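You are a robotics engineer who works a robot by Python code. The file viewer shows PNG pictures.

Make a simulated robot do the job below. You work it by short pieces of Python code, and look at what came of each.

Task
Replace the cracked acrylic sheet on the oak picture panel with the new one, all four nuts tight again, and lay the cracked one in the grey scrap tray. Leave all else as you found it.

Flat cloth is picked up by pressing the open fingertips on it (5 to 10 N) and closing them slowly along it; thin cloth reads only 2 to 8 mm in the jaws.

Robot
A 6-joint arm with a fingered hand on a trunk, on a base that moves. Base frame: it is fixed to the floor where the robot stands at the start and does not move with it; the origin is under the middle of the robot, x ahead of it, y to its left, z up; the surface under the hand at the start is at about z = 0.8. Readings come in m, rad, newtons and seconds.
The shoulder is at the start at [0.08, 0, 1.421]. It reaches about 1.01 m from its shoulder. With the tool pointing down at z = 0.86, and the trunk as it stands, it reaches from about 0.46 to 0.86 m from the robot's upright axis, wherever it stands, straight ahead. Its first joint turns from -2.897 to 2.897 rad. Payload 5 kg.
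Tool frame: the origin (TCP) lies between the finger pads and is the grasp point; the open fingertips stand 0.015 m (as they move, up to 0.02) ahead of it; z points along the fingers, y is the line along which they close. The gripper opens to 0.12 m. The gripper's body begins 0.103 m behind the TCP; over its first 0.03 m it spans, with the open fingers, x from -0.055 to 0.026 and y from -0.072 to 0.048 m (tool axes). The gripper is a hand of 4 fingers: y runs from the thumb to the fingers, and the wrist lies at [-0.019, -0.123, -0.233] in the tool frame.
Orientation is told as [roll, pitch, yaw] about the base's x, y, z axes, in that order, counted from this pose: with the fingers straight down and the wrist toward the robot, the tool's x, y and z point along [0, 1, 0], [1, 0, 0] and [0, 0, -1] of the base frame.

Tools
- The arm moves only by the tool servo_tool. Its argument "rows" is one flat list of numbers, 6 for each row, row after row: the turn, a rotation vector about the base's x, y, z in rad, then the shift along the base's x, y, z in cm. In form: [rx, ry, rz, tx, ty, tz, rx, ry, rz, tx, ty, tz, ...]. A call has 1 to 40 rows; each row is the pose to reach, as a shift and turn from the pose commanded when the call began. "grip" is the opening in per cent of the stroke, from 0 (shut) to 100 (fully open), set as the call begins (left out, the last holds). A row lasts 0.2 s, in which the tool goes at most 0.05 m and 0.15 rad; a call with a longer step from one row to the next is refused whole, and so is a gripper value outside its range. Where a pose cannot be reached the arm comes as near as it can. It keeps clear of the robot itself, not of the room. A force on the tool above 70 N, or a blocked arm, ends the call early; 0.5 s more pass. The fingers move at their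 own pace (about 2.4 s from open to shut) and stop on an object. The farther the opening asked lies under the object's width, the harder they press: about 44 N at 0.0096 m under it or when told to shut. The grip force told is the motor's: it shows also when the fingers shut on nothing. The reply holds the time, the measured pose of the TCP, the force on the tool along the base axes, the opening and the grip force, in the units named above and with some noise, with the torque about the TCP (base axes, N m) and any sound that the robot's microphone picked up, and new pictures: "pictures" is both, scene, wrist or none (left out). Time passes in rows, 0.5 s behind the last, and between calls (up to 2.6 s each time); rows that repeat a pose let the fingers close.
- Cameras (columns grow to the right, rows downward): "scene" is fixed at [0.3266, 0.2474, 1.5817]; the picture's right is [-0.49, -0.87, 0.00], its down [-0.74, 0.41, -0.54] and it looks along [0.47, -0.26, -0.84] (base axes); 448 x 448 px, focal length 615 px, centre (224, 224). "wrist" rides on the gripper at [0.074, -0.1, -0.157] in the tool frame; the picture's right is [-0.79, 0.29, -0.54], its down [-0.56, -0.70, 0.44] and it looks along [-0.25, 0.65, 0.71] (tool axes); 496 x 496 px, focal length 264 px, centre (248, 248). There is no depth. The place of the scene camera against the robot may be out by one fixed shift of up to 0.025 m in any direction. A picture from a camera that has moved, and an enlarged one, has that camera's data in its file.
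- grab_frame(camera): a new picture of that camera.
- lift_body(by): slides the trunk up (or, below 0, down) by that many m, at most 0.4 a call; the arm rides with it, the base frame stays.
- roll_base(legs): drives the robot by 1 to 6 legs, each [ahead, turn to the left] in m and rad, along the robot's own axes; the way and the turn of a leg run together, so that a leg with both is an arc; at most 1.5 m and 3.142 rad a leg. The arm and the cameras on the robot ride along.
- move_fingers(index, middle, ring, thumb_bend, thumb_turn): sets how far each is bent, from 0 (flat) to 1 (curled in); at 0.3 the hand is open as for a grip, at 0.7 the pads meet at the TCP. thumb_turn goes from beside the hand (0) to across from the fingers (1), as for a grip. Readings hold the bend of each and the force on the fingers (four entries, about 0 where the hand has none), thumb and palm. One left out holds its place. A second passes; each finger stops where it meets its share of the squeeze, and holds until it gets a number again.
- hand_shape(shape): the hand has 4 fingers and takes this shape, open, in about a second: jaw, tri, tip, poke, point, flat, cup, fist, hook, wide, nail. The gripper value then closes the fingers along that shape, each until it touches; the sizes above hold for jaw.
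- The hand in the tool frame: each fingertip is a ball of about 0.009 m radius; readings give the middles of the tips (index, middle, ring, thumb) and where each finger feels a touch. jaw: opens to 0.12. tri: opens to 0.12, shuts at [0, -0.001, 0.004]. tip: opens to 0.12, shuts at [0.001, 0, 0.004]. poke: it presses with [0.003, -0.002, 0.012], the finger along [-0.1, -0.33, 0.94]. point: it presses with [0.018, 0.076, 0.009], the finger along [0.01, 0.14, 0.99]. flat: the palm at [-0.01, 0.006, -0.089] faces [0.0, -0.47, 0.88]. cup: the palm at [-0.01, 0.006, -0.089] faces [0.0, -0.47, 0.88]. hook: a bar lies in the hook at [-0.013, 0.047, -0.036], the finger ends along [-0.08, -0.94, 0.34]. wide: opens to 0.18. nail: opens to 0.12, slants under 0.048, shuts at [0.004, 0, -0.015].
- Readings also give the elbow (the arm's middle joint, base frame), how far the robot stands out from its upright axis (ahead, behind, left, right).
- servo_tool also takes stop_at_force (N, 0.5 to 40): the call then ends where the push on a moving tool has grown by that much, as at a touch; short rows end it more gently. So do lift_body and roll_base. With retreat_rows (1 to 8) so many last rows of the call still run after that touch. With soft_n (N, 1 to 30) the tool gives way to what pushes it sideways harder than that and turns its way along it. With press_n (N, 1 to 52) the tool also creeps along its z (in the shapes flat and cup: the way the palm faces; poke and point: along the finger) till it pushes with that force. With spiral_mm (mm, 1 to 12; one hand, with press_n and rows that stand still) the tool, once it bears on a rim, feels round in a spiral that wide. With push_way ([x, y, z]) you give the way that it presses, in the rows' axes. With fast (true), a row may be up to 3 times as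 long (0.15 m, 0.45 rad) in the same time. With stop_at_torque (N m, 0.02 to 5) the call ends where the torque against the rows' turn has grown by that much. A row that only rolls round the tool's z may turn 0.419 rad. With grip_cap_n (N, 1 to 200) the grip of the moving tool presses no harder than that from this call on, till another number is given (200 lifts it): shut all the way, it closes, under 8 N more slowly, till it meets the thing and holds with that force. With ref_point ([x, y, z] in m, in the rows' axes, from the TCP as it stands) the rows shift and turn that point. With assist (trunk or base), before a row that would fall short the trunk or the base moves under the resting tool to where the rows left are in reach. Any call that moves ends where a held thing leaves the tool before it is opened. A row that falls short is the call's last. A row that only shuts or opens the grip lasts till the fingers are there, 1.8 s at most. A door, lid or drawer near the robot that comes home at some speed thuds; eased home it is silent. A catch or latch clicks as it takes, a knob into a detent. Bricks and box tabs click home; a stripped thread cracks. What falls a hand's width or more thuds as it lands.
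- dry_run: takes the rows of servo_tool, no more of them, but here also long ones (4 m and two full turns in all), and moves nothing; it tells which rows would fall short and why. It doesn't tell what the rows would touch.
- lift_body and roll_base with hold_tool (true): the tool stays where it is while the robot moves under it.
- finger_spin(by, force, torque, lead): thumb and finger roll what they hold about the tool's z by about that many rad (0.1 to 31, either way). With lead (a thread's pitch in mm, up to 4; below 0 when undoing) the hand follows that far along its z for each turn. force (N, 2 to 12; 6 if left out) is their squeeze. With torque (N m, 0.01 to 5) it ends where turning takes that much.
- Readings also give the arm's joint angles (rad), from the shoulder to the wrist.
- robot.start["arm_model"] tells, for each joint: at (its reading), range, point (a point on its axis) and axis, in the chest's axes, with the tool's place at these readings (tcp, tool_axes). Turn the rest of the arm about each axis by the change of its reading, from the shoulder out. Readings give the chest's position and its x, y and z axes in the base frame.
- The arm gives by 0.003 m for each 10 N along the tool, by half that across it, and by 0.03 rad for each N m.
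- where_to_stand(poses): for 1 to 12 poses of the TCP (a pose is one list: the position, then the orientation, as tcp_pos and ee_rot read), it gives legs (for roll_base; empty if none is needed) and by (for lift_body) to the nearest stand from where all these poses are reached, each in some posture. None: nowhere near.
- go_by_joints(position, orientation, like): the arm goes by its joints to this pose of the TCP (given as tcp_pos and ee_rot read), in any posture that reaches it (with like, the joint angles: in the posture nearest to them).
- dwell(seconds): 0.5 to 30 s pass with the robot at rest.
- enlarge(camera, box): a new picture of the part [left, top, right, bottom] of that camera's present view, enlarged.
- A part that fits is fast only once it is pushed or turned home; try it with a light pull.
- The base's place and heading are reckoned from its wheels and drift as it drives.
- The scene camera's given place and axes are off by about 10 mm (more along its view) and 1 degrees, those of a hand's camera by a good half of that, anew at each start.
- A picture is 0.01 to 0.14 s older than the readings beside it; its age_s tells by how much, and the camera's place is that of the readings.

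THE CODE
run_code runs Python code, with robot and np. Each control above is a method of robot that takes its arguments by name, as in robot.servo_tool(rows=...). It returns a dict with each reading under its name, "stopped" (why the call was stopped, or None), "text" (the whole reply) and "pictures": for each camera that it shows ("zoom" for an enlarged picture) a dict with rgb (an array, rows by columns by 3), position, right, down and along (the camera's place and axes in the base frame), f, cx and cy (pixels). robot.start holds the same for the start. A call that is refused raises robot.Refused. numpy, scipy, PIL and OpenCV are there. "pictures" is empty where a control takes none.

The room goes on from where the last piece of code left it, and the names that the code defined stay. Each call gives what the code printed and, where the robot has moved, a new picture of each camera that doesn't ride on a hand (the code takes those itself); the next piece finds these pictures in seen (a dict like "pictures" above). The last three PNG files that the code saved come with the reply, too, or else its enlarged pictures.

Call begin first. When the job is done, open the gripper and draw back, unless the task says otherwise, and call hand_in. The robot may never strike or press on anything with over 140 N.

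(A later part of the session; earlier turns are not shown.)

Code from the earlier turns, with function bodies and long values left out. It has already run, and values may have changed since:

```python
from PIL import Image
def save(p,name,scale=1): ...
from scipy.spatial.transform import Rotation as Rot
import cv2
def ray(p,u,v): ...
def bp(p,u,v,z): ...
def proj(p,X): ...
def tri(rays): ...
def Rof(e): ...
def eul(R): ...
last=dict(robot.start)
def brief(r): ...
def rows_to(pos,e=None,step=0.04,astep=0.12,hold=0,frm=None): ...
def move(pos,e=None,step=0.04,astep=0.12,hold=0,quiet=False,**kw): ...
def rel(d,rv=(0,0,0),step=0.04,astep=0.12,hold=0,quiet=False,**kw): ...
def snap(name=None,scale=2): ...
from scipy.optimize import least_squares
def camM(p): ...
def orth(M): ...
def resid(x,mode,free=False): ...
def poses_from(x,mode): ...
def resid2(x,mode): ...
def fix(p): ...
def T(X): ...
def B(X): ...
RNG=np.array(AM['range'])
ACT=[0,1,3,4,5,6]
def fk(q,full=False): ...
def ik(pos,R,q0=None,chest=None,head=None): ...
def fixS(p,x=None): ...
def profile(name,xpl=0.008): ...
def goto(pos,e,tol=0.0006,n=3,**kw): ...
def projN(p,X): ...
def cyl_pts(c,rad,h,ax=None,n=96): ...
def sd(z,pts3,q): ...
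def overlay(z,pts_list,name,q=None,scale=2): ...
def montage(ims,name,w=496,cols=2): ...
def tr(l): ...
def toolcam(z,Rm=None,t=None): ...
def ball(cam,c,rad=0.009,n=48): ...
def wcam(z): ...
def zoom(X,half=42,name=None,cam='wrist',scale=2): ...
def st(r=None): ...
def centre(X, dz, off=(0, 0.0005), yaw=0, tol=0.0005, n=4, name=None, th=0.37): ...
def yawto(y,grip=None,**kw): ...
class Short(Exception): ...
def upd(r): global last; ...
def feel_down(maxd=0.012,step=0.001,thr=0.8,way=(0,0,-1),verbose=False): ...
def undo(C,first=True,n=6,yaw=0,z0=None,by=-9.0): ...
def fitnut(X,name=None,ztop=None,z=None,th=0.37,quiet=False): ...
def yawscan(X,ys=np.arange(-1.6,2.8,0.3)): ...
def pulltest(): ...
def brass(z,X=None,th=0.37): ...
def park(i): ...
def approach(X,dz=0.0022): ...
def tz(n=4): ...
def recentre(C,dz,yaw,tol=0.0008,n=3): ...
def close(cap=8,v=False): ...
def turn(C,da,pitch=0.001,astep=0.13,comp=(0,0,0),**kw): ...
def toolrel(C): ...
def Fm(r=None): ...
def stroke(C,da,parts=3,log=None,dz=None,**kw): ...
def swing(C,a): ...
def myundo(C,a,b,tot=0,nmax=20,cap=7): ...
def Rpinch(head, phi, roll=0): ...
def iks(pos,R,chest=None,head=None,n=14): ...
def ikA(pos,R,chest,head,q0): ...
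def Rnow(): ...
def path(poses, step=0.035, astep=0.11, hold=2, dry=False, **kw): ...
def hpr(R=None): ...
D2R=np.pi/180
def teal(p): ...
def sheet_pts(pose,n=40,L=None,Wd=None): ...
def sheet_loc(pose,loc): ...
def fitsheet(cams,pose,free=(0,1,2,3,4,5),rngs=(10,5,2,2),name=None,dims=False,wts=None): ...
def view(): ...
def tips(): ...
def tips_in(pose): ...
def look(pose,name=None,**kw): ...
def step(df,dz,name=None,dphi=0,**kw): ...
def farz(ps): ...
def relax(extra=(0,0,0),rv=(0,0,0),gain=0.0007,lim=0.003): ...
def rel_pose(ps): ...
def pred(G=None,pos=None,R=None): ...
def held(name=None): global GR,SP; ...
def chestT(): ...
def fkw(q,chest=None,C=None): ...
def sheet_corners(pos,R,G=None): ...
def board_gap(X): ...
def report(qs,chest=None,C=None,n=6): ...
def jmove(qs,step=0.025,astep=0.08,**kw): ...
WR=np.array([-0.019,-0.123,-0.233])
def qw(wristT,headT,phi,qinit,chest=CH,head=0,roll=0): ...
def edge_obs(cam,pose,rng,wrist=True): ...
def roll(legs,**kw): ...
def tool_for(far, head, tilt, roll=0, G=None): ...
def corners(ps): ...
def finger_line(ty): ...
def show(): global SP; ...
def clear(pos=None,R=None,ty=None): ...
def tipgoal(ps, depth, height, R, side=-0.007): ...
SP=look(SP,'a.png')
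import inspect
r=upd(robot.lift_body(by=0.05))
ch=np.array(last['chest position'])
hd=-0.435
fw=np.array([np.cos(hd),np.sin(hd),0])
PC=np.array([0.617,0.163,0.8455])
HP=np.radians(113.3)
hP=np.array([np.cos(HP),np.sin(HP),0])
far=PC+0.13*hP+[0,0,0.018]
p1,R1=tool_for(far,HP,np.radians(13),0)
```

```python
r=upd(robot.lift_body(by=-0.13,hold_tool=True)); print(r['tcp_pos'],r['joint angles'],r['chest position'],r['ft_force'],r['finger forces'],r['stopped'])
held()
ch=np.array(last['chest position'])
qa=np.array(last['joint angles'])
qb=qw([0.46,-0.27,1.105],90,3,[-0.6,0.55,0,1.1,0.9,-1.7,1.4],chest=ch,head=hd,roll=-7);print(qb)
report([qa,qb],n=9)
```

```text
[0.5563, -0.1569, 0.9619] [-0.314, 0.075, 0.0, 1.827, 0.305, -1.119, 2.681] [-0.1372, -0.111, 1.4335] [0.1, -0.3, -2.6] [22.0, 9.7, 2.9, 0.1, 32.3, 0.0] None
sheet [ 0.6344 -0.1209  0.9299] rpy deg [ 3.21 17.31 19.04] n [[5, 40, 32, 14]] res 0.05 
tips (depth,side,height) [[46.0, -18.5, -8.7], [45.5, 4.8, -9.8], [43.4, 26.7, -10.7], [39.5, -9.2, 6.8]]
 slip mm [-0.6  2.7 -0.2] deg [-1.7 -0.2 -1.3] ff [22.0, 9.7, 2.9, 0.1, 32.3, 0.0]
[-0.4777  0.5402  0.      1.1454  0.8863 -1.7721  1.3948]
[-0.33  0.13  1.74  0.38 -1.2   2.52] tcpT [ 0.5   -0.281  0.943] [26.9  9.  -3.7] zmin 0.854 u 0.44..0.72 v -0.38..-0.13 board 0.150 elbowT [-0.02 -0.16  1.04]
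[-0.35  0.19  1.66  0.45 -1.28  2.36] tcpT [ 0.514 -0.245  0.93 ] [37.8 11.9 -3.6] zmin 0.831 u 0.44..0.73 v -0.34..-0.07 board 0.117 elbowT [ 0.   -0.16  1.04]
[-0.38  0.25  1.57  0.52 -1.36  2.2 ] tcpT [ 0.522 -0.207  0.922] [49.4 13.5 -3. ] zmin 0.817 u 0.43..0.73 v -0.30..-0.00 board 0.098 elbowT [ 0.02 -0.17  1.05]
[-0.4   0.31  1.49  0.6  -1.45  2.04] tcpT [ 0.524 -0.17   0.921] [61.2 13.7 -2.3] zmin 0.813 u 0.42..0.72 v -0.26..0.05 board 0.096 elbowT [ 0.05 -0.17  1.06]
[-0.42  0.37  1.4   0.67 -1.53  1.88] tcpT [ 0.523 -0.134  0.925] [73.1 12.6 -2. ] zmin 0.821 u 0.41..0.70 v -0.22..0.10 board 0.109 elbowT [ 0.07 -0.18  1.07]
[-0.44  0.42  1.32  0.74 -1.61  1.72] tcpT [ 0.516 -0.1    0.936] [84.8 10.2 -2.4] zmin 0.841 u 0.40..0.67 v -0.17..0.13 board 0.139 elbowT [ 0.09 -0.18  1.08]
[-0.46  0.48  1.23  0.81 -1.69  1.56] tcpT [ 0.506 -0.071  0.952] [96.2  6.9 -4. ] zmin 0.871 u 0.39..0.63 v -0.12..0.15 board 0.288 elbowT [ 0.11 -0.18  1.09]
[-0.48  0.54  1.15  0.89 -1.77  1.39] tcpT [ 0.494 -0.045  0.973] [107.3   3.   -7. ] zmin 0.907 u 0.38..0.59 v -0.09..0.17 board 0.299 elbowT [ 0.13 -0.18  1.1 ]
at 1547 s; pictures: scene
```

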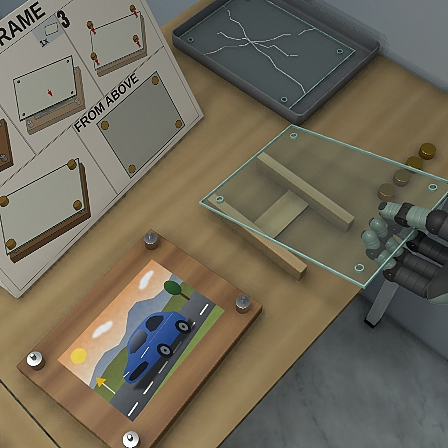

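```python
w0=T(np.array(last['tcp_pos'])+Rnow()@WR);h0,f0,r0=hpr();w1=np.array([0.46,-0.27,1.105])
poses=[];q=qa
for s in np.linspace(0,1,13)[1:]:
    R=Rpinch((h0+(107.4-h0)*s)*D2R,(f0+(3-f0)*s)*D2R,(r0+(-6-r0)*s)*D2R);p=B(w0+(w1-w0)*s)-R@WR
    q,e=ik(p,R,q);c=sheet_corners(p,R);t=T(c)
    print(q[ACT].round(2),round(e,4),'zmin %.3f'%c[:,2].min(),'u %.2f..%.2f v %.2f..%.2f'%(t[:,0].min(),t[:,0].max(),t[:,1].min(),t[:,1].max()),'board %.3f'%min(board_gap(x) for x in c))
    poses.append((p,R))
path(poses[:6],step=0.02,astep=0.05,dry=True)
```

```text
[-0.33  0.11  1.78  0.39 -1.14  2.56] 0.0 zmin 0.888 u 0.45..0.72 v -0.38..-0.15 board 0.165
[-0.35  0.15  1.73  0.47 -1.18  2.44] 0.0 zmin 0.890 u 0.45..0.74 v -0.35..-0.09 board 0.141
[-0.37  0.18  1.69  0.55 -1.22  2.33] 0.0 zmin 0.892 u 0.45..0.76 v -0.33..-0.04 board 0.124
[-0.38  0.22  1.64  0.61 -1.26  2.22] 0.0 zmin 0.894 u 0.45..0.76 v -0.30..0.01 board 0.114
[-0.4   0.26  1.59  0.68 -1.31  2.12] 0.0 zmin 0.896 u 0.44..0.76 v -0.26..0.05 board 0.110
[-0.41  0.29  1.54  0.73 -1.37  2.01] 0.0 zmin 0.898 u 0.44..0.75 v -0.23..0.09 board 0.112
[-0.43  0.33  1.48  0.78 -1.43  1.91] 0.0 zmin 0.899 u 0.43..0.74 v -0.20..0.12 board 0.121
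[-0.44  0.37  1.42  0.82 -1.5   1.81] 0.0 zmin 0.901 u 0.42..0.71 v -0.18..0.14 board 0.135
[-0.45  0.41  1.36  0.85 -1.57  1.72] 0.0 zmin 0.903 u 0.41..0.69 v -0.15..0.16 board 0.155
[-0.46  0.45  1.29  0.87 -1.64  1.62] 0.0 zmin 0.905 u 0.40..0.65 v -0.12..0.17 board 0.294
[-0.47  0.5   1.22  0.88 -1.71  1.51] 0.0 zmin 0.907 u 0.39..0.62 v -0.10..0.17 board 0.295
[-0.48  0.54  1.15  0.88 -1.78  1.41] 0.0 zmin 0.909 u 0.38..0.58 v -0.09..0.17 board 0.299
every row is in reach
fingertips at the last pose, as now bent (base frame): [[0.566, 0.026, 0.95], [0.546, 0.035, 0.95], [0.526, 0.043, 0.95], [0.558, 0.028, 0.967]]
at 1547 s; pictures: scene
```

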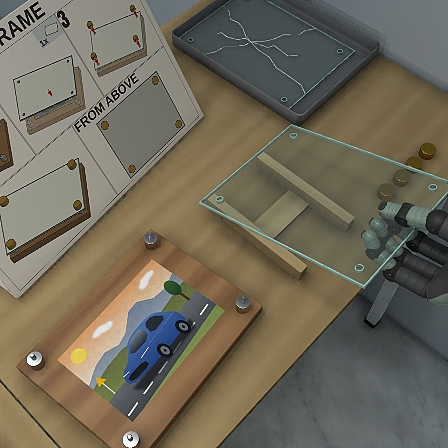

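```python
path(poses[:3],step=0.012,astep=0.035);held();print(corners(SP).round(3).tolist())
path(poses[3:6],step=0.012,astep=0.035);held('h.png');print(corners(SP).round(3).tolist())
```

```text
tcp [0.5704, -0.0569, 0.9628] head/phi/roll [39.6  5.1 -3.7] q [-0.37, 0.182, 0.0, 1.695, 0.539, -1.227, 2.337] F [ 0.02  0.17 -3.  ] None
sheet [0.628  0.0057 0.9302] rpy deg [ 2.37 18.01 41.61] n [[10, 40, 32, 17]] res 0.07 
tips (depth,side,height) [[46.8, -18.6, -8.9], [48.0, 3.9, -9.7], [44.2, 26.6, -11.0], [40.2, -9.3, 6.5]]
 slip mm [ 0.1  0.6 -0.9] deg [-0.7  0.  -0. ] ff [21.7, 9.3, 3.5, 0.0, 32.2, 0.0]
[[0.674, -0.041, 0.894], [0.753, -0.224, 0.886], [0.448, -0.142, 0.974], [0.528, -0.325, 0.966]]
tcp [0.558, 0.0283, 0.9679] head/phi/roll [61.8  3.6 -4.3] q [-0.414, 0.29, 0.0, 1.541, 0.737, -1.367, 2.023] F [ 0.22  0.29 -2.53] None
sheet [0.5917 0.1151 0.9324] rpy deg [ 2.39 15.65 64.69] n [[5, 40, 32, 10]] res 0.11 
tips (depth,side,height) [[38.0, -16.7, -4.8], [37.9, 6.3, -7.1], [34.9, 28.0, -5.8], [31.7, -7.1, 10.6]]
 slip mm [-0.4  4.4  7.6] deg [ 0.9 -0.8  0.7] ff [22.1, 9.1, 3.7, 0.0, 32.6, 0.1]
[[0.611, 0.093, 0.901], [0.757, -0.044, 0.893], [0.441, -0.091, 0.972], [0.587, -0.228, 0.963]]
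at 1553 s; pictures: scene, h.png
```

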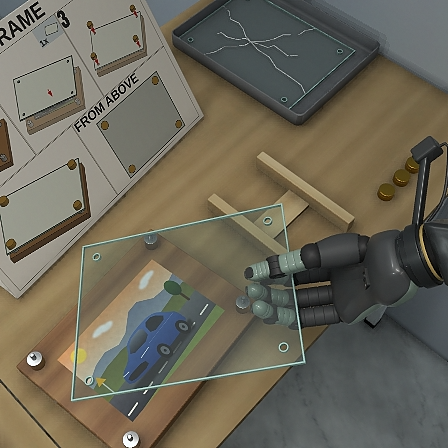

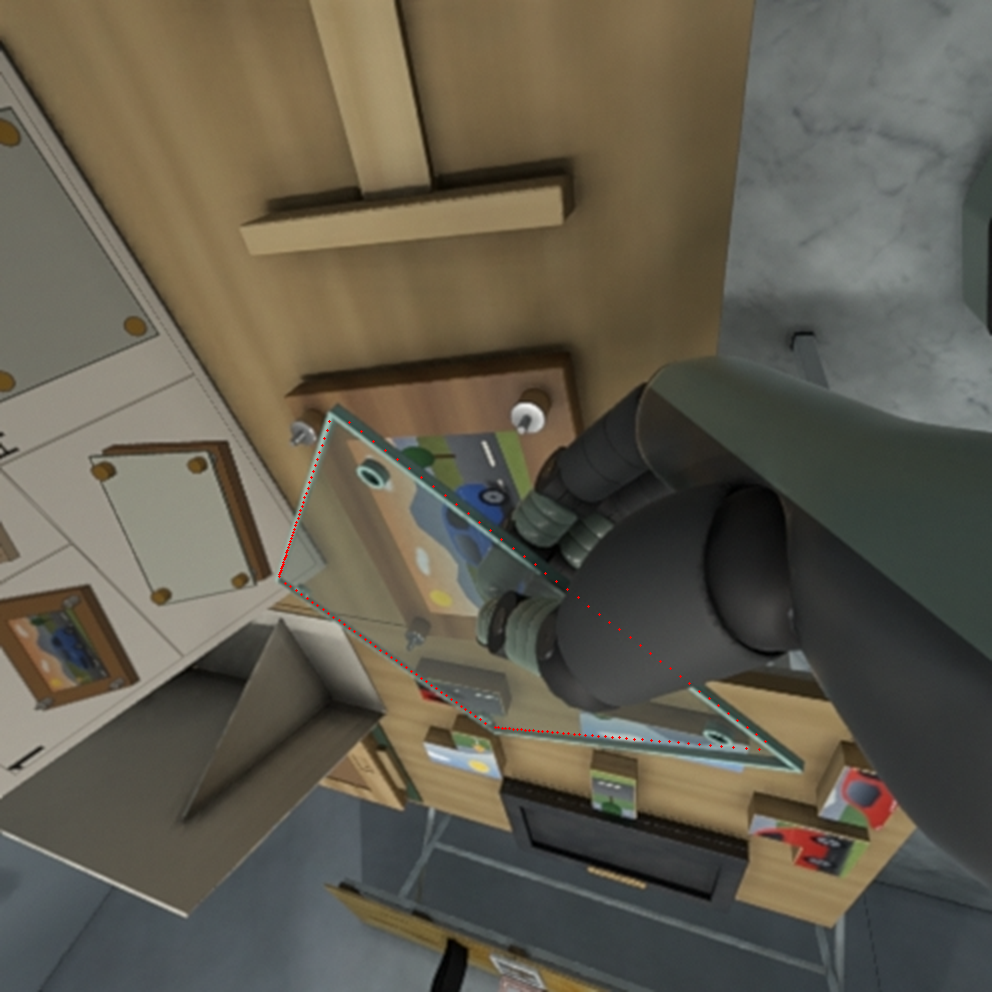

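```python
path(poses[6:9],step=0.012,astep=0.035);held();print(corners(SP).round(3).tolist())
path(poses[9:],step=0.012,astep=0.035);held('h.png');print(corners(SP).round(3).tolist())
```

```text
tcp [0.5261, 0.0819, 0.9709] head/phi/roll [84.7  3.8 -5.5] q [-0.45, 0.412, 0.0, 1.363, 0.845, -1.569, 1.714] F [ 0.    0.16 -2.27] None
sheet [0.5217 0.1672 0.94  ] rpy deg [ 1.45 17.11 87.38] n [[10, 40, 29, 13]] res 0.18 
tips (depth,side,height) [[47.0, -18.7, -9.2], [46.9, 4.2, -11.6], [43.9, 26.0, -10.5], [40.4, -9.3, 6.5]]
 slip mm [-1.1 -4.7 -8.1] deg [-1.2 -0.1  0.3] ff [22.5, 8.2, 4.6, 0.1, 32.9, 0.0]
[[0.497, 0.155, 0.904], [0.684, 0.085, 0.899], [0.412, -0.079, 0.981], [0.599, -0.149, 0.976]]
tcp [0.4809, 0.1049, 0.9717] head/phi/roll [107.6   2.9  -6. ] q [-0.48, 0.538, 0.0, 1.147, 0.887, -1.785, 1.405] F [-0.07  0.08 -2.32] None
sheet [0.4416 0.1811 0.9416] rpy deg [  3.38  16.55 111.23] n [[13, 40, 30, 18]] res 0.08 
tips (depth,side,height) [[45.4, -16.6, -9.7], [47.3, 2.8, -11.7], [42.7, 24.1, -11.2], [40.1, -8.9, 6.3]]
 slip mm [-2.5  0.2 -0.5] deg [-0.4 -0.6  2.4] ff [23.0, 7.9, 3.5, 0.1, 31.9, 0.0]
[[0.368, 0.16, 0.91], [0.567, 0.17, 0.899], [0.384, -0.089, 0.984], [0.583, -0.079, 0.973]]
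at 1559 s; pictures: scene, h.png
```

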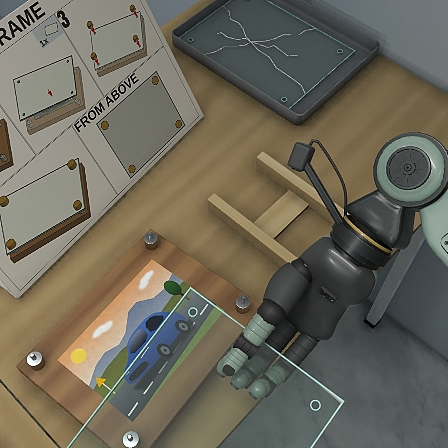

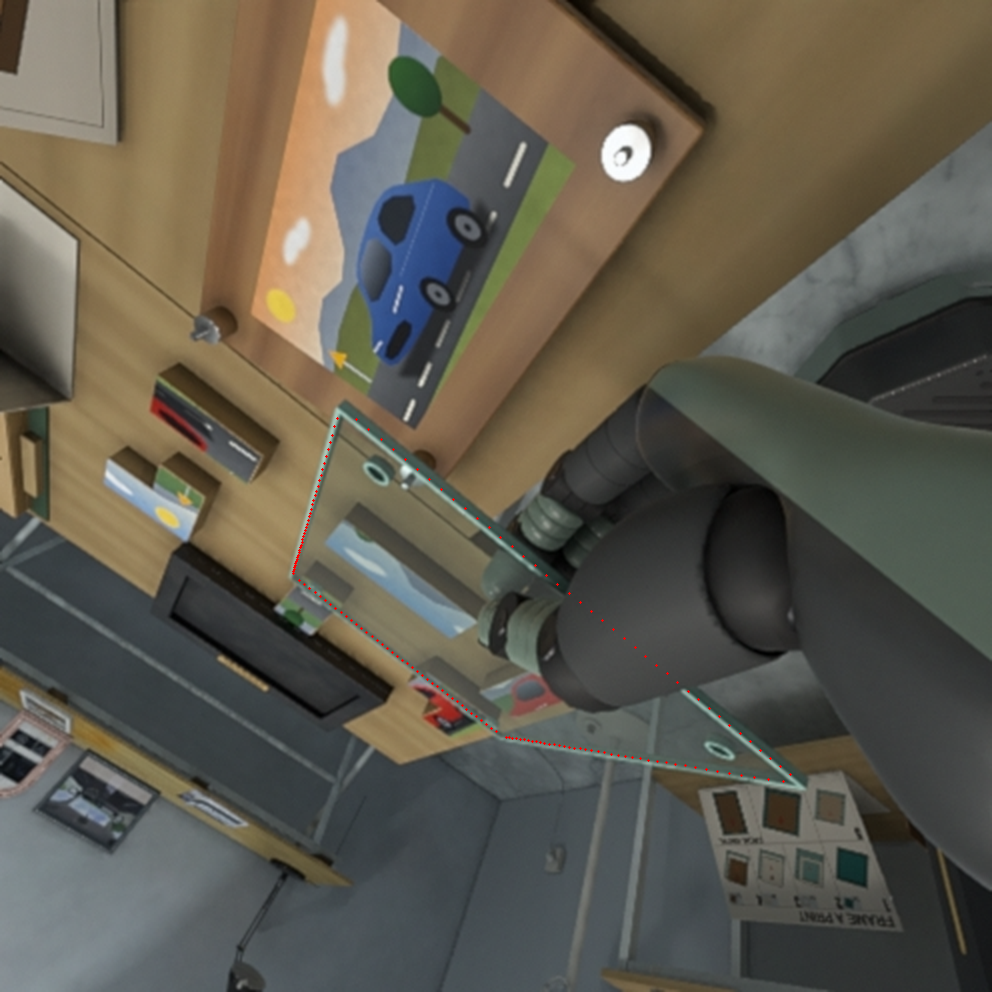

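```python
roll([[0.10,0]]);held();print(corners(SP).round(3).tolist())
roll([[0.11,0]]);held('h.png');print(corners(SP).round(3).tolist())
```

```text
base [-0.0474, -0.1544, -0.434] q [-0.48, 0.539, 0.0, 1.147, 0.887, -1.785, 1.407] tcpT [ 0.5651 -0.1097  0.9717] [107.8   2.9  -6. ] F [-0.2, 0.2, -3.0] None
sheet [0.5404 0.1421 0.9409] rpy deg [ -2.12  17.78 107.26] n [[7, 40, 17, 16]] res 0.17 
tips (depth,side,height) [[48.3, -18.8, -10.7], [49.6, 4.9, -11.3], [44.6, 27.3, -10.2], [41.4, -9.2, 6.6]]
 slip mm [ 8.   1.6 -1.2] deg [-1.3  2.7 -5.2] ff [22.4, 7.4, 3.8, 0.0, 31.3, 0.0]
[[0.459, 0.097, 0.898], [0.659, 0.098, 0.905], [0.458, -0.151, 0.977], [0.658, -0.149, 0.984]]
base [0.051, -0.2005, -0.434] q [-0.48, 0.541, 0.0, 1.145, 0.887, -1.785, 1.405] tcpT [ 0.6472 -0.184   0.9706] [107.8   2.7  -5.8] F [-0.1, -0.8, -3.1] None
sheet [0.6404 0.0962 0.9401] rpy deg [ -1.43  17.45 107.53] n [[9, 40, 29, 14]] res 0.11 
tips (depth,side,height) [[47.8, -19.0, -10.5], [49.1, 4.7, -11.2], [44.3, 27.2, -10.2], [41.0, -9.2, 6.8]]
 slip mm [-0.4 -0.   0.4] deg [ 0.2 -0.1  0.4] ff [22.3, 7.4, 4.0, 0.1, 31.3, 0.0]
[[0.54, 0.023, 0.899], [0.74, 0.025, 0.903], [0.54, -0.225, 0.977], [0.74, -0.223, 0.981]]
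at 1562 s; pictures: scene, h.png
```

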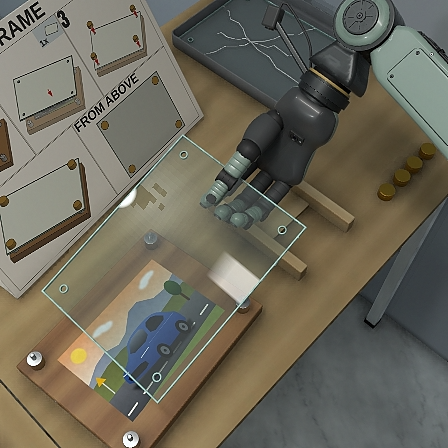

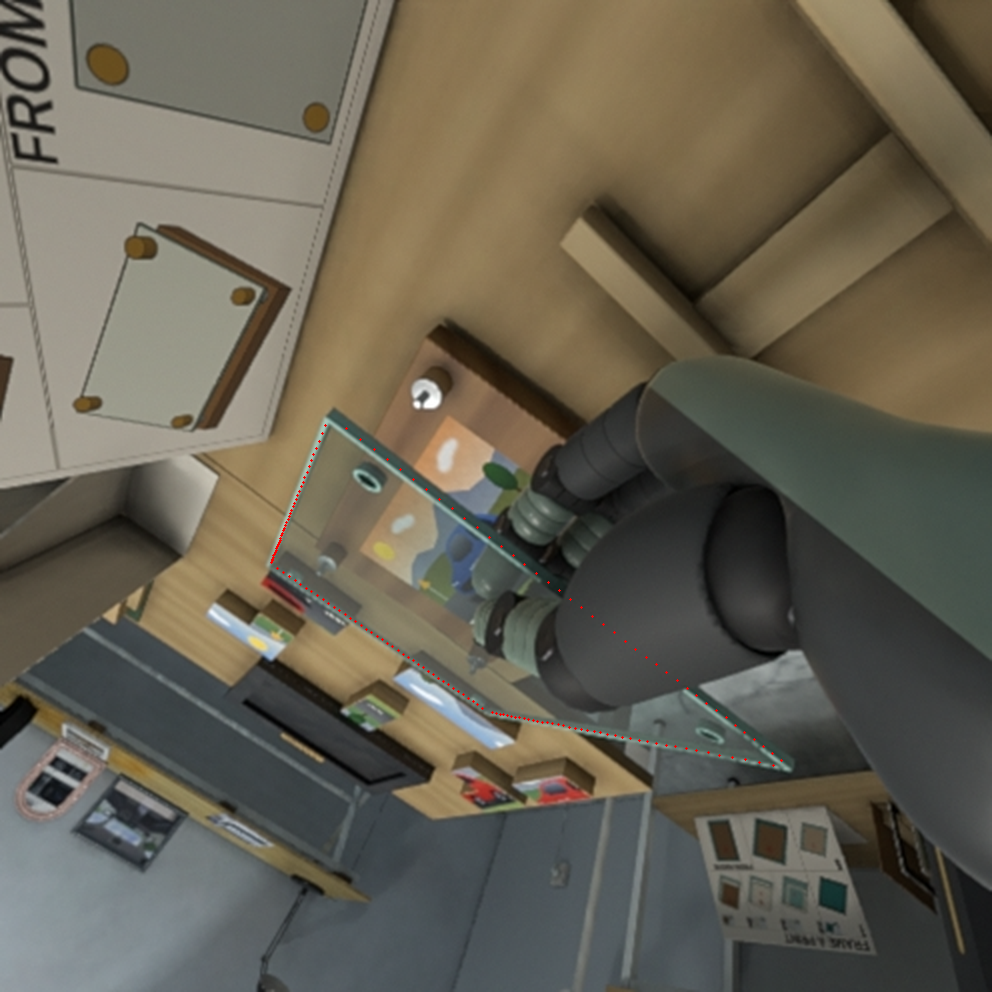

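```python
STD={'NL':(0.500,0.232),'FL':(0.647,0.296),'FR':(0.734,0.094),'NR':(0.587,0.030)}
def szoom(c,half=20):
    l=int(np.clip(round(c[0]-half),0,448-2*half));t=int(np.clip(round(c[1]-half),0,448-2*half))
    return fixS(robot.enlarge(camera='scene',box=[l,t,l+2*half,t+2*half])['pictures']['zoom'])
S0=fixS(robot.grab_frame(camera='scene')['pictures']['scene'])
ZS={k:szoom(proj(S0,[*v,0.85]),20) for k,v in STD.items()}
print({k:(z['rgb'].shape,z['f'],z['cx'],z['cy']) for k,z in ZS.items()})
ims=[overlay(z,[[[*STD[k],0.8425],[*STD[k],0.8555]]],None,scale=1) for k,z in ZS.items()]
W=ims[0].width;m=Image.new('RGB',(2*W,2*W))
for i,im in enumerate(ims): m.paste(im,(W*(i%2),W*(i//2)))
m.save('m.png')
```

```text
{'NL': ((448, 448, 3), 6892.9, 1265.6, -2060.8), 'FL': ((448, 448, 3), 6892.9, 2363.2, -1254.4), 'FR': ((448, 448, 3), 6892.9, 1041.6, 100.8), 'NR': ((448, 448, 3), 6892.9, -11.2, -627.2)}
at 1562 s; pictures: m.png
```

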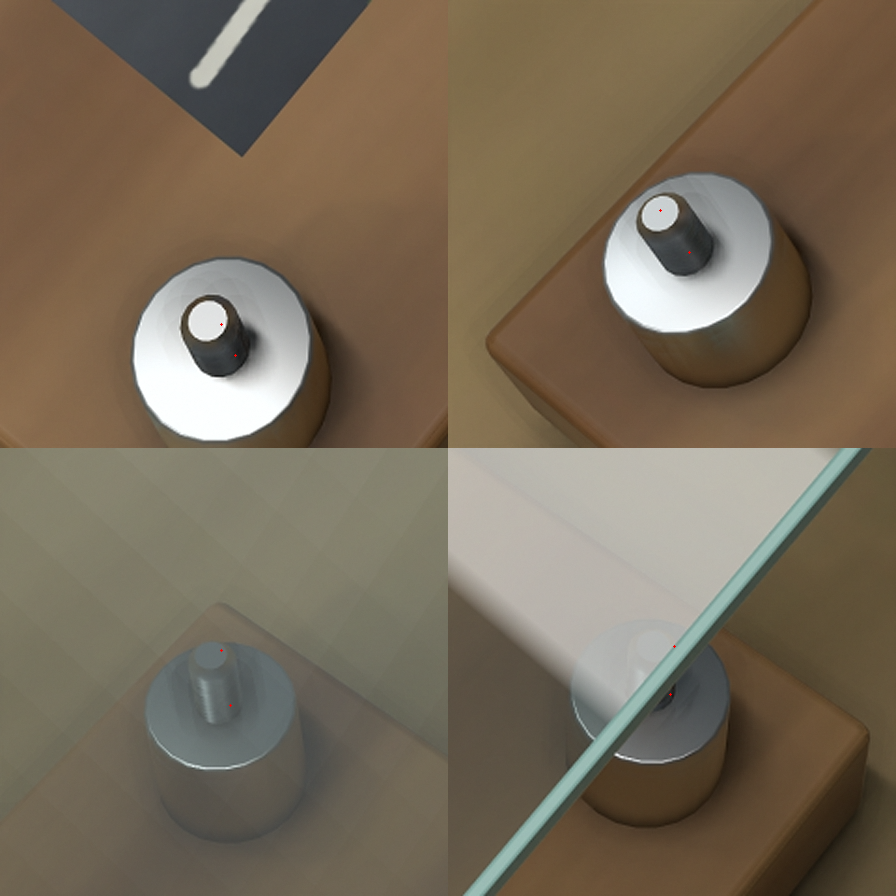

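```python
px={'NL':(208,320.5),'FL':(212,212.5),'FR':(210,207),'NR':(204,194)}
SS={k:bp(ZS[k],*px[k],0.8555) for k in px};print(SS)
print([round(np.linalg.norm(SS[a]-SS[b]),4) for a,b in [('NL','FL'),('NR','FR'),('NL','NR'),('FL','FR'),('NL','FR'),('FL','NR')]])
HL={'NL':[.11,.08,0],'FL':[.11,-.08,0],'FR':[-.11,-.08,0],'NR':[-.11,.08,0]}
PS=fitsheet([S0],SP,rngs=(14,8,3,2,2),name='s.png')
ZH={k:szoom(proj(S0,sheet_loc(PS,HL[k])[0]),12) for k in HL}
def ring(ps,k,r,dz,n=36):
    a=np.linspace(0,2*np.pi,n,endpoint=False);return sheet_loc(ps,np.array(HL[k])+np.c_[r*np.cos(a),r*np.sin(a),0*a+dz])
montage([overlay(z,[ring(PS,k,0.0045,0.002)],None,scale=1) for k,z in ZH.items()],'m.png',w=448)
```

```text
{'NL': array([0.501 , 0.233 , 0.8555]), 'FL': array([0.6468, 0.2961, 0.8555]), 'FR': array([0.7341, 0.0955, 0.8555]), 'NR': array([0.5888, 0.032 , 0.8555])}
[np.float64(0.1588), np.float64(0.1586), np.float64(0.2193), np.float64(0.2188), np.float64(0.2706), np.float64(0.2704)]
sheet [0.6408 0.1046 0.9358] rpy deg [ -1.46  17.87 107.93] n [[40, 40, 34, 35]] res 0.07
at 1562 s; pictures: s.png, m.png
```

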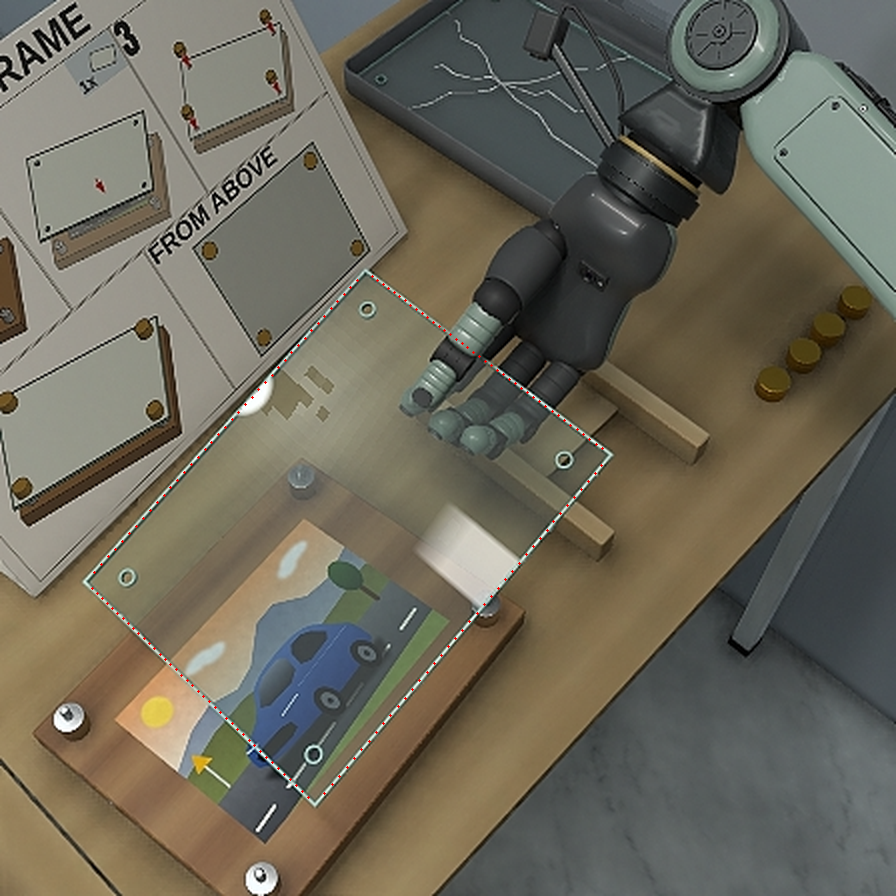

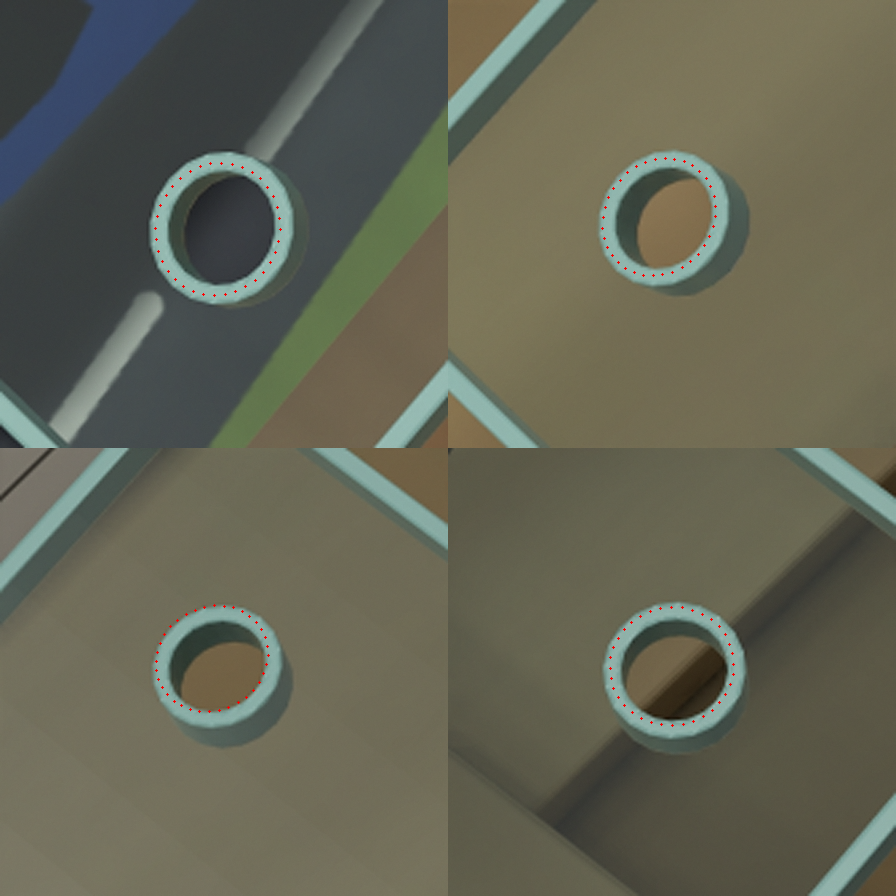

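```python
def ringpx(z,ps,k,rng=70):
    I=np.asarray(z['rgb']).astype(np.float32)
    ref=np.array([140,180,172],np.float32)
    n=I/(I.sum(2,keepdims=True)+1)
    te=np.clip((n[...,1]-n[...,0]-0.03)/0.03,0,1)*np.clip((n[...,2]-n[...,0]-0.015)/0.03,0,1)*np.clip((I[...,1]-128)/25,0,1)
    def poly(r):
        m=np.zeros(I.shape[:2],np.uint8);cv2.fillPoly(m,[np.round((projN(z,ring(ps,k,r,0.002,72))-0.5)*16).astype(np.int32)],255,cv2.LINE_AA,4);return m.astype(np.float32)/255
    a,b,c,d=[poly(r) for r in (0.0034,0.0040,0.0051,0.0057)]
    t=(c-b)-0.5*(b-a)-0.5*(d-c)
    from scipy.signal import fftconvolve
    cc=fftconvolve(te,t[::-1,::-1],mode='full');N=I.shape[0]
    w=cv2.GaussianBlur(cc[N-1-rng:N+rng,N-1-rng:N+rng].astype(np.float32),(0,0),1.0);j,i=np.unravel_index(np.argmax(w[1:-1,1:-1]),(2*rng-1,2*rng-1));j+=1;i+=1
    sx=0.5*(w[j,i-1]-w[j,i+1])/(w[j,i-1]-2*w[j,i]+w[j,i+1]);sy=0.5*(w[j-1,i]-w[j+1,i])/(w[j-1,i]-2*w[j,i]+w[j+1,i])
    return proj(z,sheet_loc(ps,np.array(HL[k])+[0,0,0.002])[0])+[i+sx-rng,j+sy-rng],w[j,i]/(c-b).sum()
def pnp(Z,U,ps,dz,free=(0,1,2,3,4,5)):
    ps=np.array(ps,float);free=list(free)
    def f(x):
        p=ps.copy();p[free]=x
        return np.concatenate([(proj(Z[k],sheet_loc(p,np.array(HL[k])+[0,0,dz])[0])-U[k])/Z[k]['f']*750 for k in U])
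    s=least_squares(f,ps[free],x_scale=0.001);ps[free]=s.x;return ps,s.fun
PP,res=pnp(ZS,{k:np.array(v,float) for k,v in px.items()},[0.617,0.163,0.851,0,0,HP],0);print('panel(stud tops)',PP[:3],np.degrees(PP[3:]),res.round(2))
def holes(ps,name=None,half=14,rng=100):
    S=fixS(dict(S0raw))
    Z={k:szoom(proj(S,sheet_loc(ps,HL[k])[0]),half) for k in HL}
    for it in range(2):
        o={k:ringpx(Z[k],ps,k,rng) for k in HL};U={k:v[0] for k,v in o.items() if v[1]>0.25}
        ps,res=pnp(Z,U,ps,0.002)
    Rp=Rot.from_euler('xyz',PP[3:]).as_matrix()
    D={k:(((sheet_loc(ps,np.array(HL[k])+[0,0,-0.002])[0]-PP[:3])@Rp-HL[k])*1000).round(1).tolist() for k in HL}
    e=np.degrees(Rot.from_matrix(Rp.T@Rot.from_euler('xyz',ps[3:]).as_matrix()).as_euler('xyz')).round(2)
    print('hole underside - stud top (along,side,up)',D,'rpy',e,'q',[round(float(v[1]),2) for v in o.values()],'res',abs(res).max().round(2))
    if name: montage([overlay(Z[k],[ring(ps,k,0.0045,0.002,18)],None,scale=1) for k in ('FL','FR','NL','NR')],name,w=448)
    return ps,D,e
S0raw=robot.grab_frame(camera='scene')['pictures']['scene']
PS,D,e=holes(PS,'m.png')
```

```text
panel(stud tops) [0.6195 0.1639 0.8514] [  0.3248   0.3118 113.4268] [-0.04 -0.15 -0.01  0.13 -0.05 -0.09  0.1   0.12]
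hole underside - stud top (along,side,up) {'NL': [-62.8, -6.1, 46.2], 'FL': [-76.8, -5.4, 50.7], 'FR': [-66.0, 14.9, 115.9], 'NR': [-51.9, 14.3, 111.4]} rpy [-1.7  17.25 -5.55] q [0.89, 0.88, 0.87, 0.88] res 0.0
at 1562 s; pictures: m.png
```

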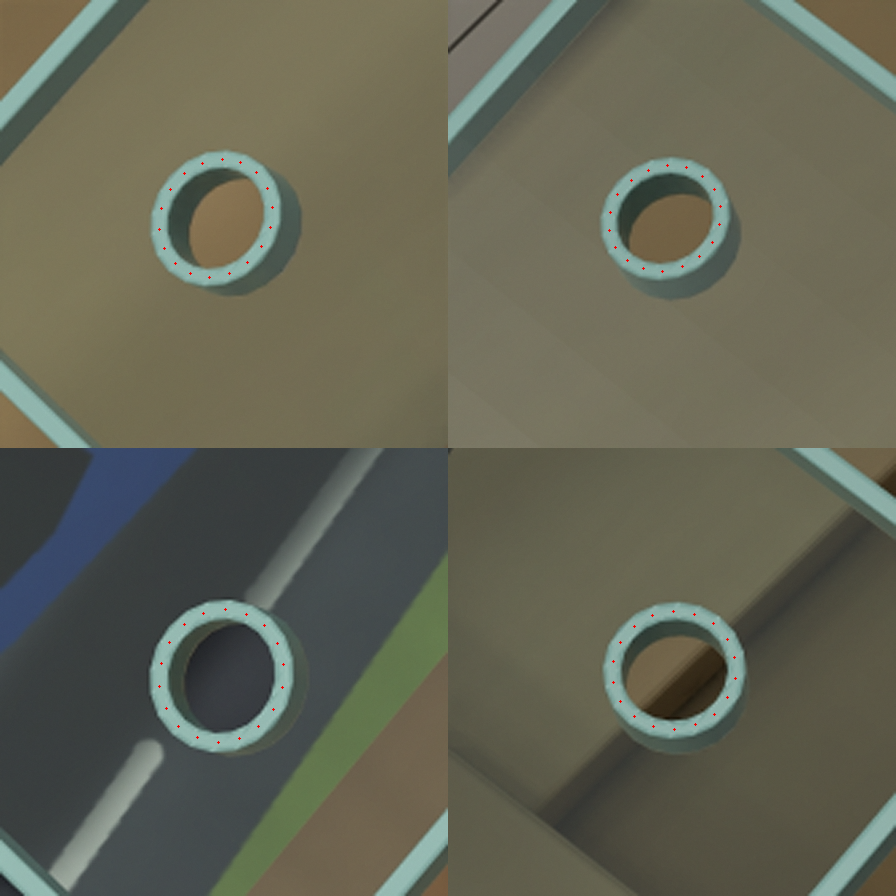

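```python
DR=PS[:3]-SP[:3];print('scene - odom',DR)
Rp=Rot.from_euler('xyz',PP[3:]).as_matrix()
def want(up,tilt,along=0,side=0,ro=0,yaw=0):
    Rs=Rp@Rot.from_euler('xyz',[ro*D2R,tilt*D2R,yaw*D2R]).as_matrix()
    far=PP[:3]+Rp@[0.11+along/1000,side/1000,up/1000]
    return far-Rs@[0.11,0,-0.002],Rs
def tool_to(c,Rs):
    R0=Rot.from_euler('xyz',PS[3:]).as_matrix();dR=Rs@R0.T;t=np.array(last['tcp_pos'])+DR
    return c+dR@(t-PS[:3])-DR,dR@Rnow()
def mv(c,Rs,step=0.008,astep=0.025,name=None,**kw):
    global PS,D,e
    p,R=tool_to(c,Rs);path([(p,R)],step=step,astep=astep,hold=3,**kw)
    g=np.r_[c,Rot.from_matrix(Rs).as_euler('xyz')]
    g=fitsheet([fixS(robot.grab_frame(camera='scene')['pictures']['scene'])],g,rngs=(6,3,2))
    PS,D,e=holes(g,name)
p,R=tool_to(*want(22,12));print(p,hpr(R),ik(p,R))
mv(*want(30,14),name='m.png')
```

```text
scene - odom [ 0.0006  0.008  -0.0054]
[0.6585 0.0823 0.926 ] [112.9  -2.6  -4.1] (array([-0.5795,  0.6389,  0.    ,  0.779 ,  0.9445, -1.6477,  1.2406]), np.float64(2.2796781341012178e-11))
tcp [0.6549, 0.0834, 0.9423] head/phi/roll [112.8  -0.4  -4.5] q [-0.586, 0.607, 0.0, 0.902, 0.92, -1.688, 1.311] F [-0.19  0.18 -2.56] None
sheet [0.6069 0.1622 0.9111] rpy deg [  0.49  15.16 117.43] n [[37, 40, 34, 35]] res 0.04 
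hole underside - stud top (along,side,up) {'NL': [-7.0, 19.3, 28.1], 'FL': [3.7, 19.6, 28.1], 'FR': [11.7, 5.5, 85.1], 'NR': [1.0, 5.1, 85.1]} rpy [-0.01 15.01  3.82] q [0.89, 0.88, 0.88, 0.88] res 0.0
at 1565 s; pictures: scene, m.png
```

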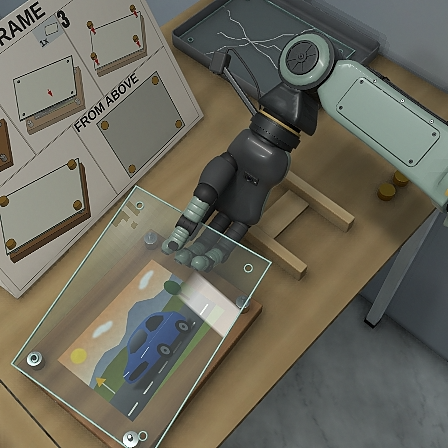

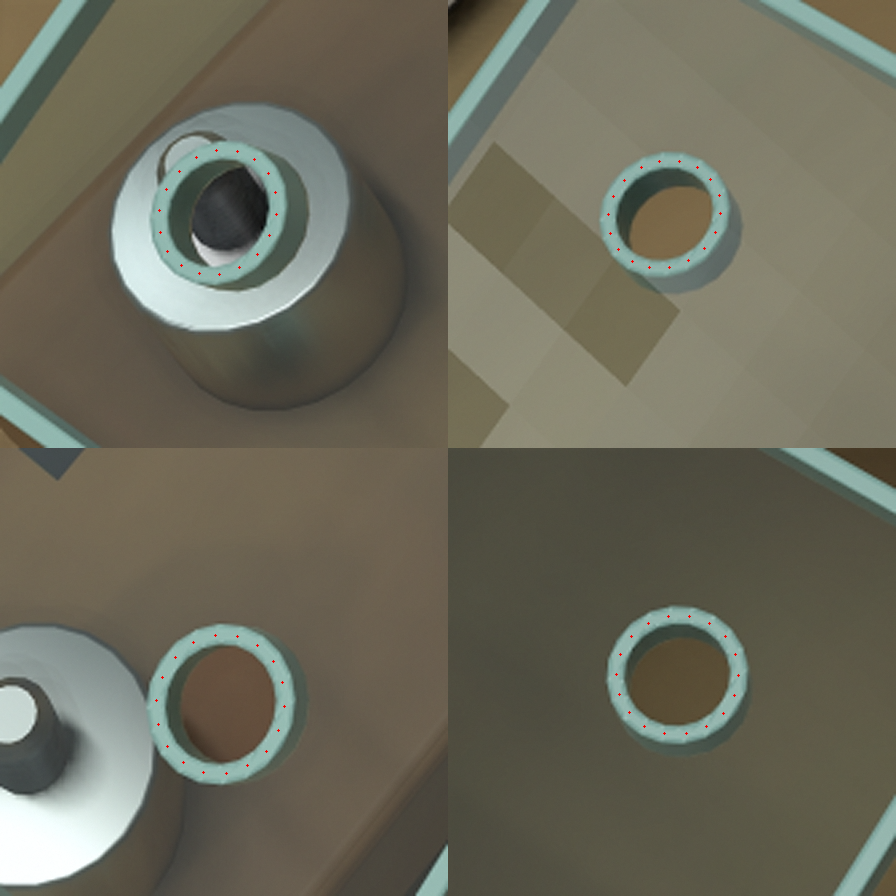

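```python
mv(*want(22,13,ro=0),step=0.003,astep=0.008)
mv(*want(14,12.5,ro=e[0]),step=0.002,astep=0.006,name='m.png')
st()
```

```text
tcp [0.6626, 0.086, 0.9297] head/phi/roll [109.3  -2.2  -4.1] q [-0.579, 0.6, 0.0, 0.859, 0.953, -1.62, 1.311] F [ 0.08 -0.24 -2.26] None
sheet [0.6216 0.1694 0.901 ] rpy deg [  0.45  13.66 112.81] n [[38, 34, 37, 35]] res 0.05 
hole underside - stud top (along,side,up) {'NL': [1.4, -5.2, 21.4], 'FL': [-0.7, -5.2, 21.2], 'FR': [5.3, -2.5, 72.2], 'NR': [7.4, -2.5, 72.3]} rpy [ 0.05 13.4  -0.73] q [0.89, 0.88, 0.87, 0.88] res 0.01
tcp [0.6583, 0.0829, 0.9189] head/phi/roll [109.8  -3.3  -4.4] q [-0.572, 0.613, 0.0, 0.789, 0.967, -1.602, 1.255] F [ 0.07 -0.07 -2.36] None
sheet [0.6176 0.1665 0.8919] rpy deg [  0.8   12.51 113.68] n [[38, 35, 35, 35]] res 0.05 
hole underside - stud top (along,side,up) {'NL': [-0.3, 1.1, 14.5], 'FL': [-0.1, 1.1, 13.7], 'FR': [5.0, 0.6, 60.7], 'NR': [4.8, 0.6, 61.5]} rpy [ 0.32 12.34  0.13] q [0.89, 0.88, 0.87, 0.87] res 0.01
t 1569.1 tcp [0.6583, 0.0829, 0.9189] [2.223, 1.475, 0.996] F [0.07, -0.07, -2.36] T [-0.17, -0.09, 0.0] w 0.0089 g 40.2 ff [21.5, 7.2, 4.1, 0.0, 30.3, 0.0] tips [0.0092, 0.0154, 0.0035] [-0.0003, -0.0033, 0.001] stopped None
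    touch : [[0.0092, 0.0099, 0.0041], [-0.0142, 0.0087, 0.0045], [-0.0354, 0.0061, 0.0005], [-0.0002, 0.0045, 0.0001]]
    stops so far : 2
at 1569 s; pictures: scene, m.png
```

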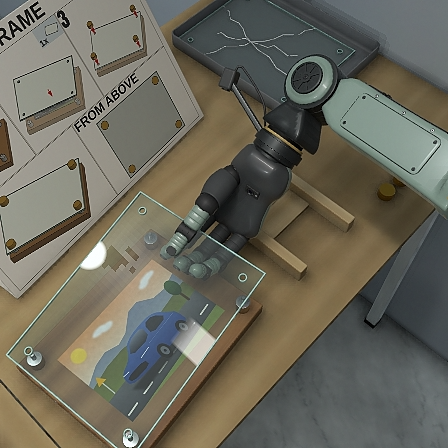

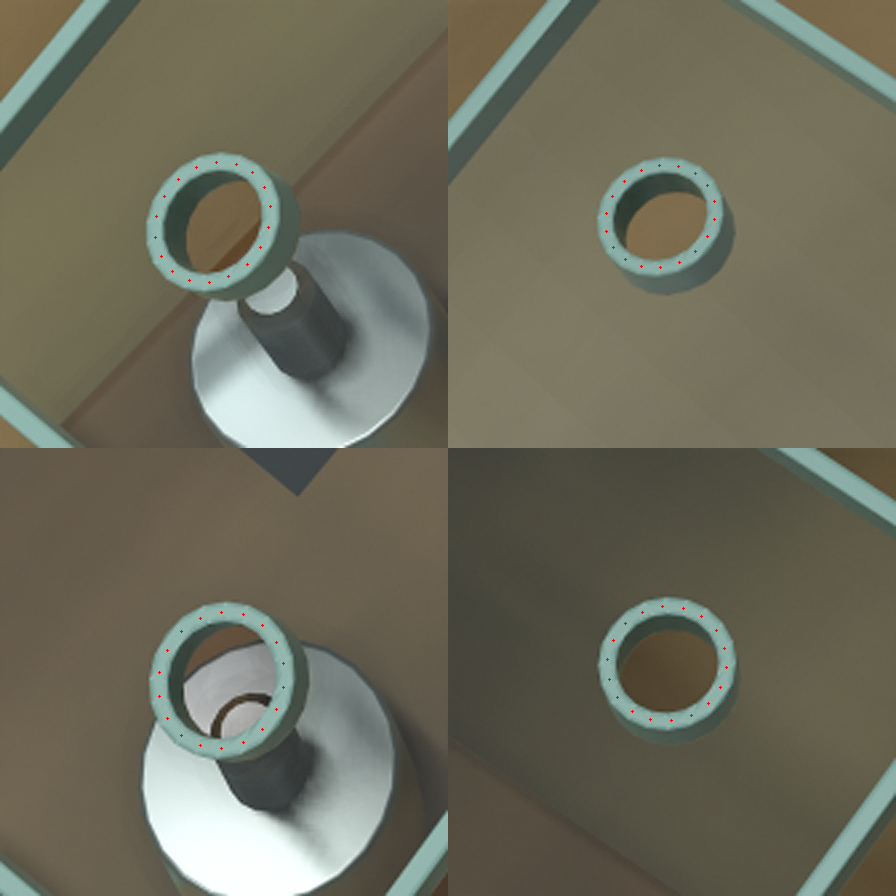

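```python
mv(*want(7,12,ro=0.0),step=0.002,astep=0.006)
mv(*want(2.5,11.8,ro=0.0),step=0.0015,astep=0.005,name='m.png')
held('h.png')
DR=PS[:3]-SP[:3];print(DR)
zz=[zoom(sheet_loc(PP,HL[k])[0]-DR,20) for k in ('FL','NL')]
montage([Image.fromarray(np.asarray(z['rgb']).astype(np.uint8)) for z in zz],'w.png')
```

```text
tcp [0.6614, 0.0849, 0.9106] head/phi/roll [109.8  -3.7  -4.4] q [-0.572, 0.635, 0.0, 0.719, 0.974, -1.576, 1.213] F [ 0.36  0.16 -2.36] None
sheet [0.6193 0.1674 0.8846] rpy deg [  0.91  12.1  113.8 ] n [[38, 35, 35, 35]] res 0.05 
hole underside - stud top (along,side,up) {'NL': [-0.1, -0.6, 8.2], 'FL': [0.4, -0.6, 7.1], 'FR': [5.2, -1.6, 52.5], 'NR': [4.7, -1.6, 53.7]} rpy [ 0.42 11.92  0.27] q [0.89, 0.88, 0.87, 0.87] res 0.0
tcp [0.6588, 0.083, 0.9063] head/phi/roll [109.7  -3.6  -4.8] q [-0.569, 0.628, 0.0, 0.716, 0.974, -1.569, 1.197] F [ 0.39  0.11 -1.92] None
sheet [0.617  0.1659 0.8799] rpy deg [  1.1   11.68 114.07] n [[37, 35, 34, 34]] res 0.04 
hole underside - stud top (along,side,up) {'NL': [-0.7, 2.6, 4.7], 'FL': [0.4, 2.6, 3.0], 'FR': [4.9, 0.6, 46.8], 'NR': [3.7, 0.6, 48.5]} rpy [ 0.63 11.48  0.53] q [0.89, 0.88, 0.87, 0.87] res 0.01
sheet [0.6155 0.1592 0.8844] rpy deg [  0.82  11.75 113.38] n [[9, 40, 20, 17]] res 0.11 
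tips (depth,side,height) [[45.9, -19.4, -10.2], [47.7, 2.4, -10.7], [45.9, 24.8, -10.5], [41.1, -10.0, 6.2]]
 slip mm [-7.7  0.2 -0.4] deg [-0.4 -3.4  1.4] ff [22.6, 7.4, 4.0, 0.0, 31.5, 0.0]
[ 0.0016  0.0066 -0.0054]
at 1572 s; pictures: scene, m.png, h.png, w.png
```

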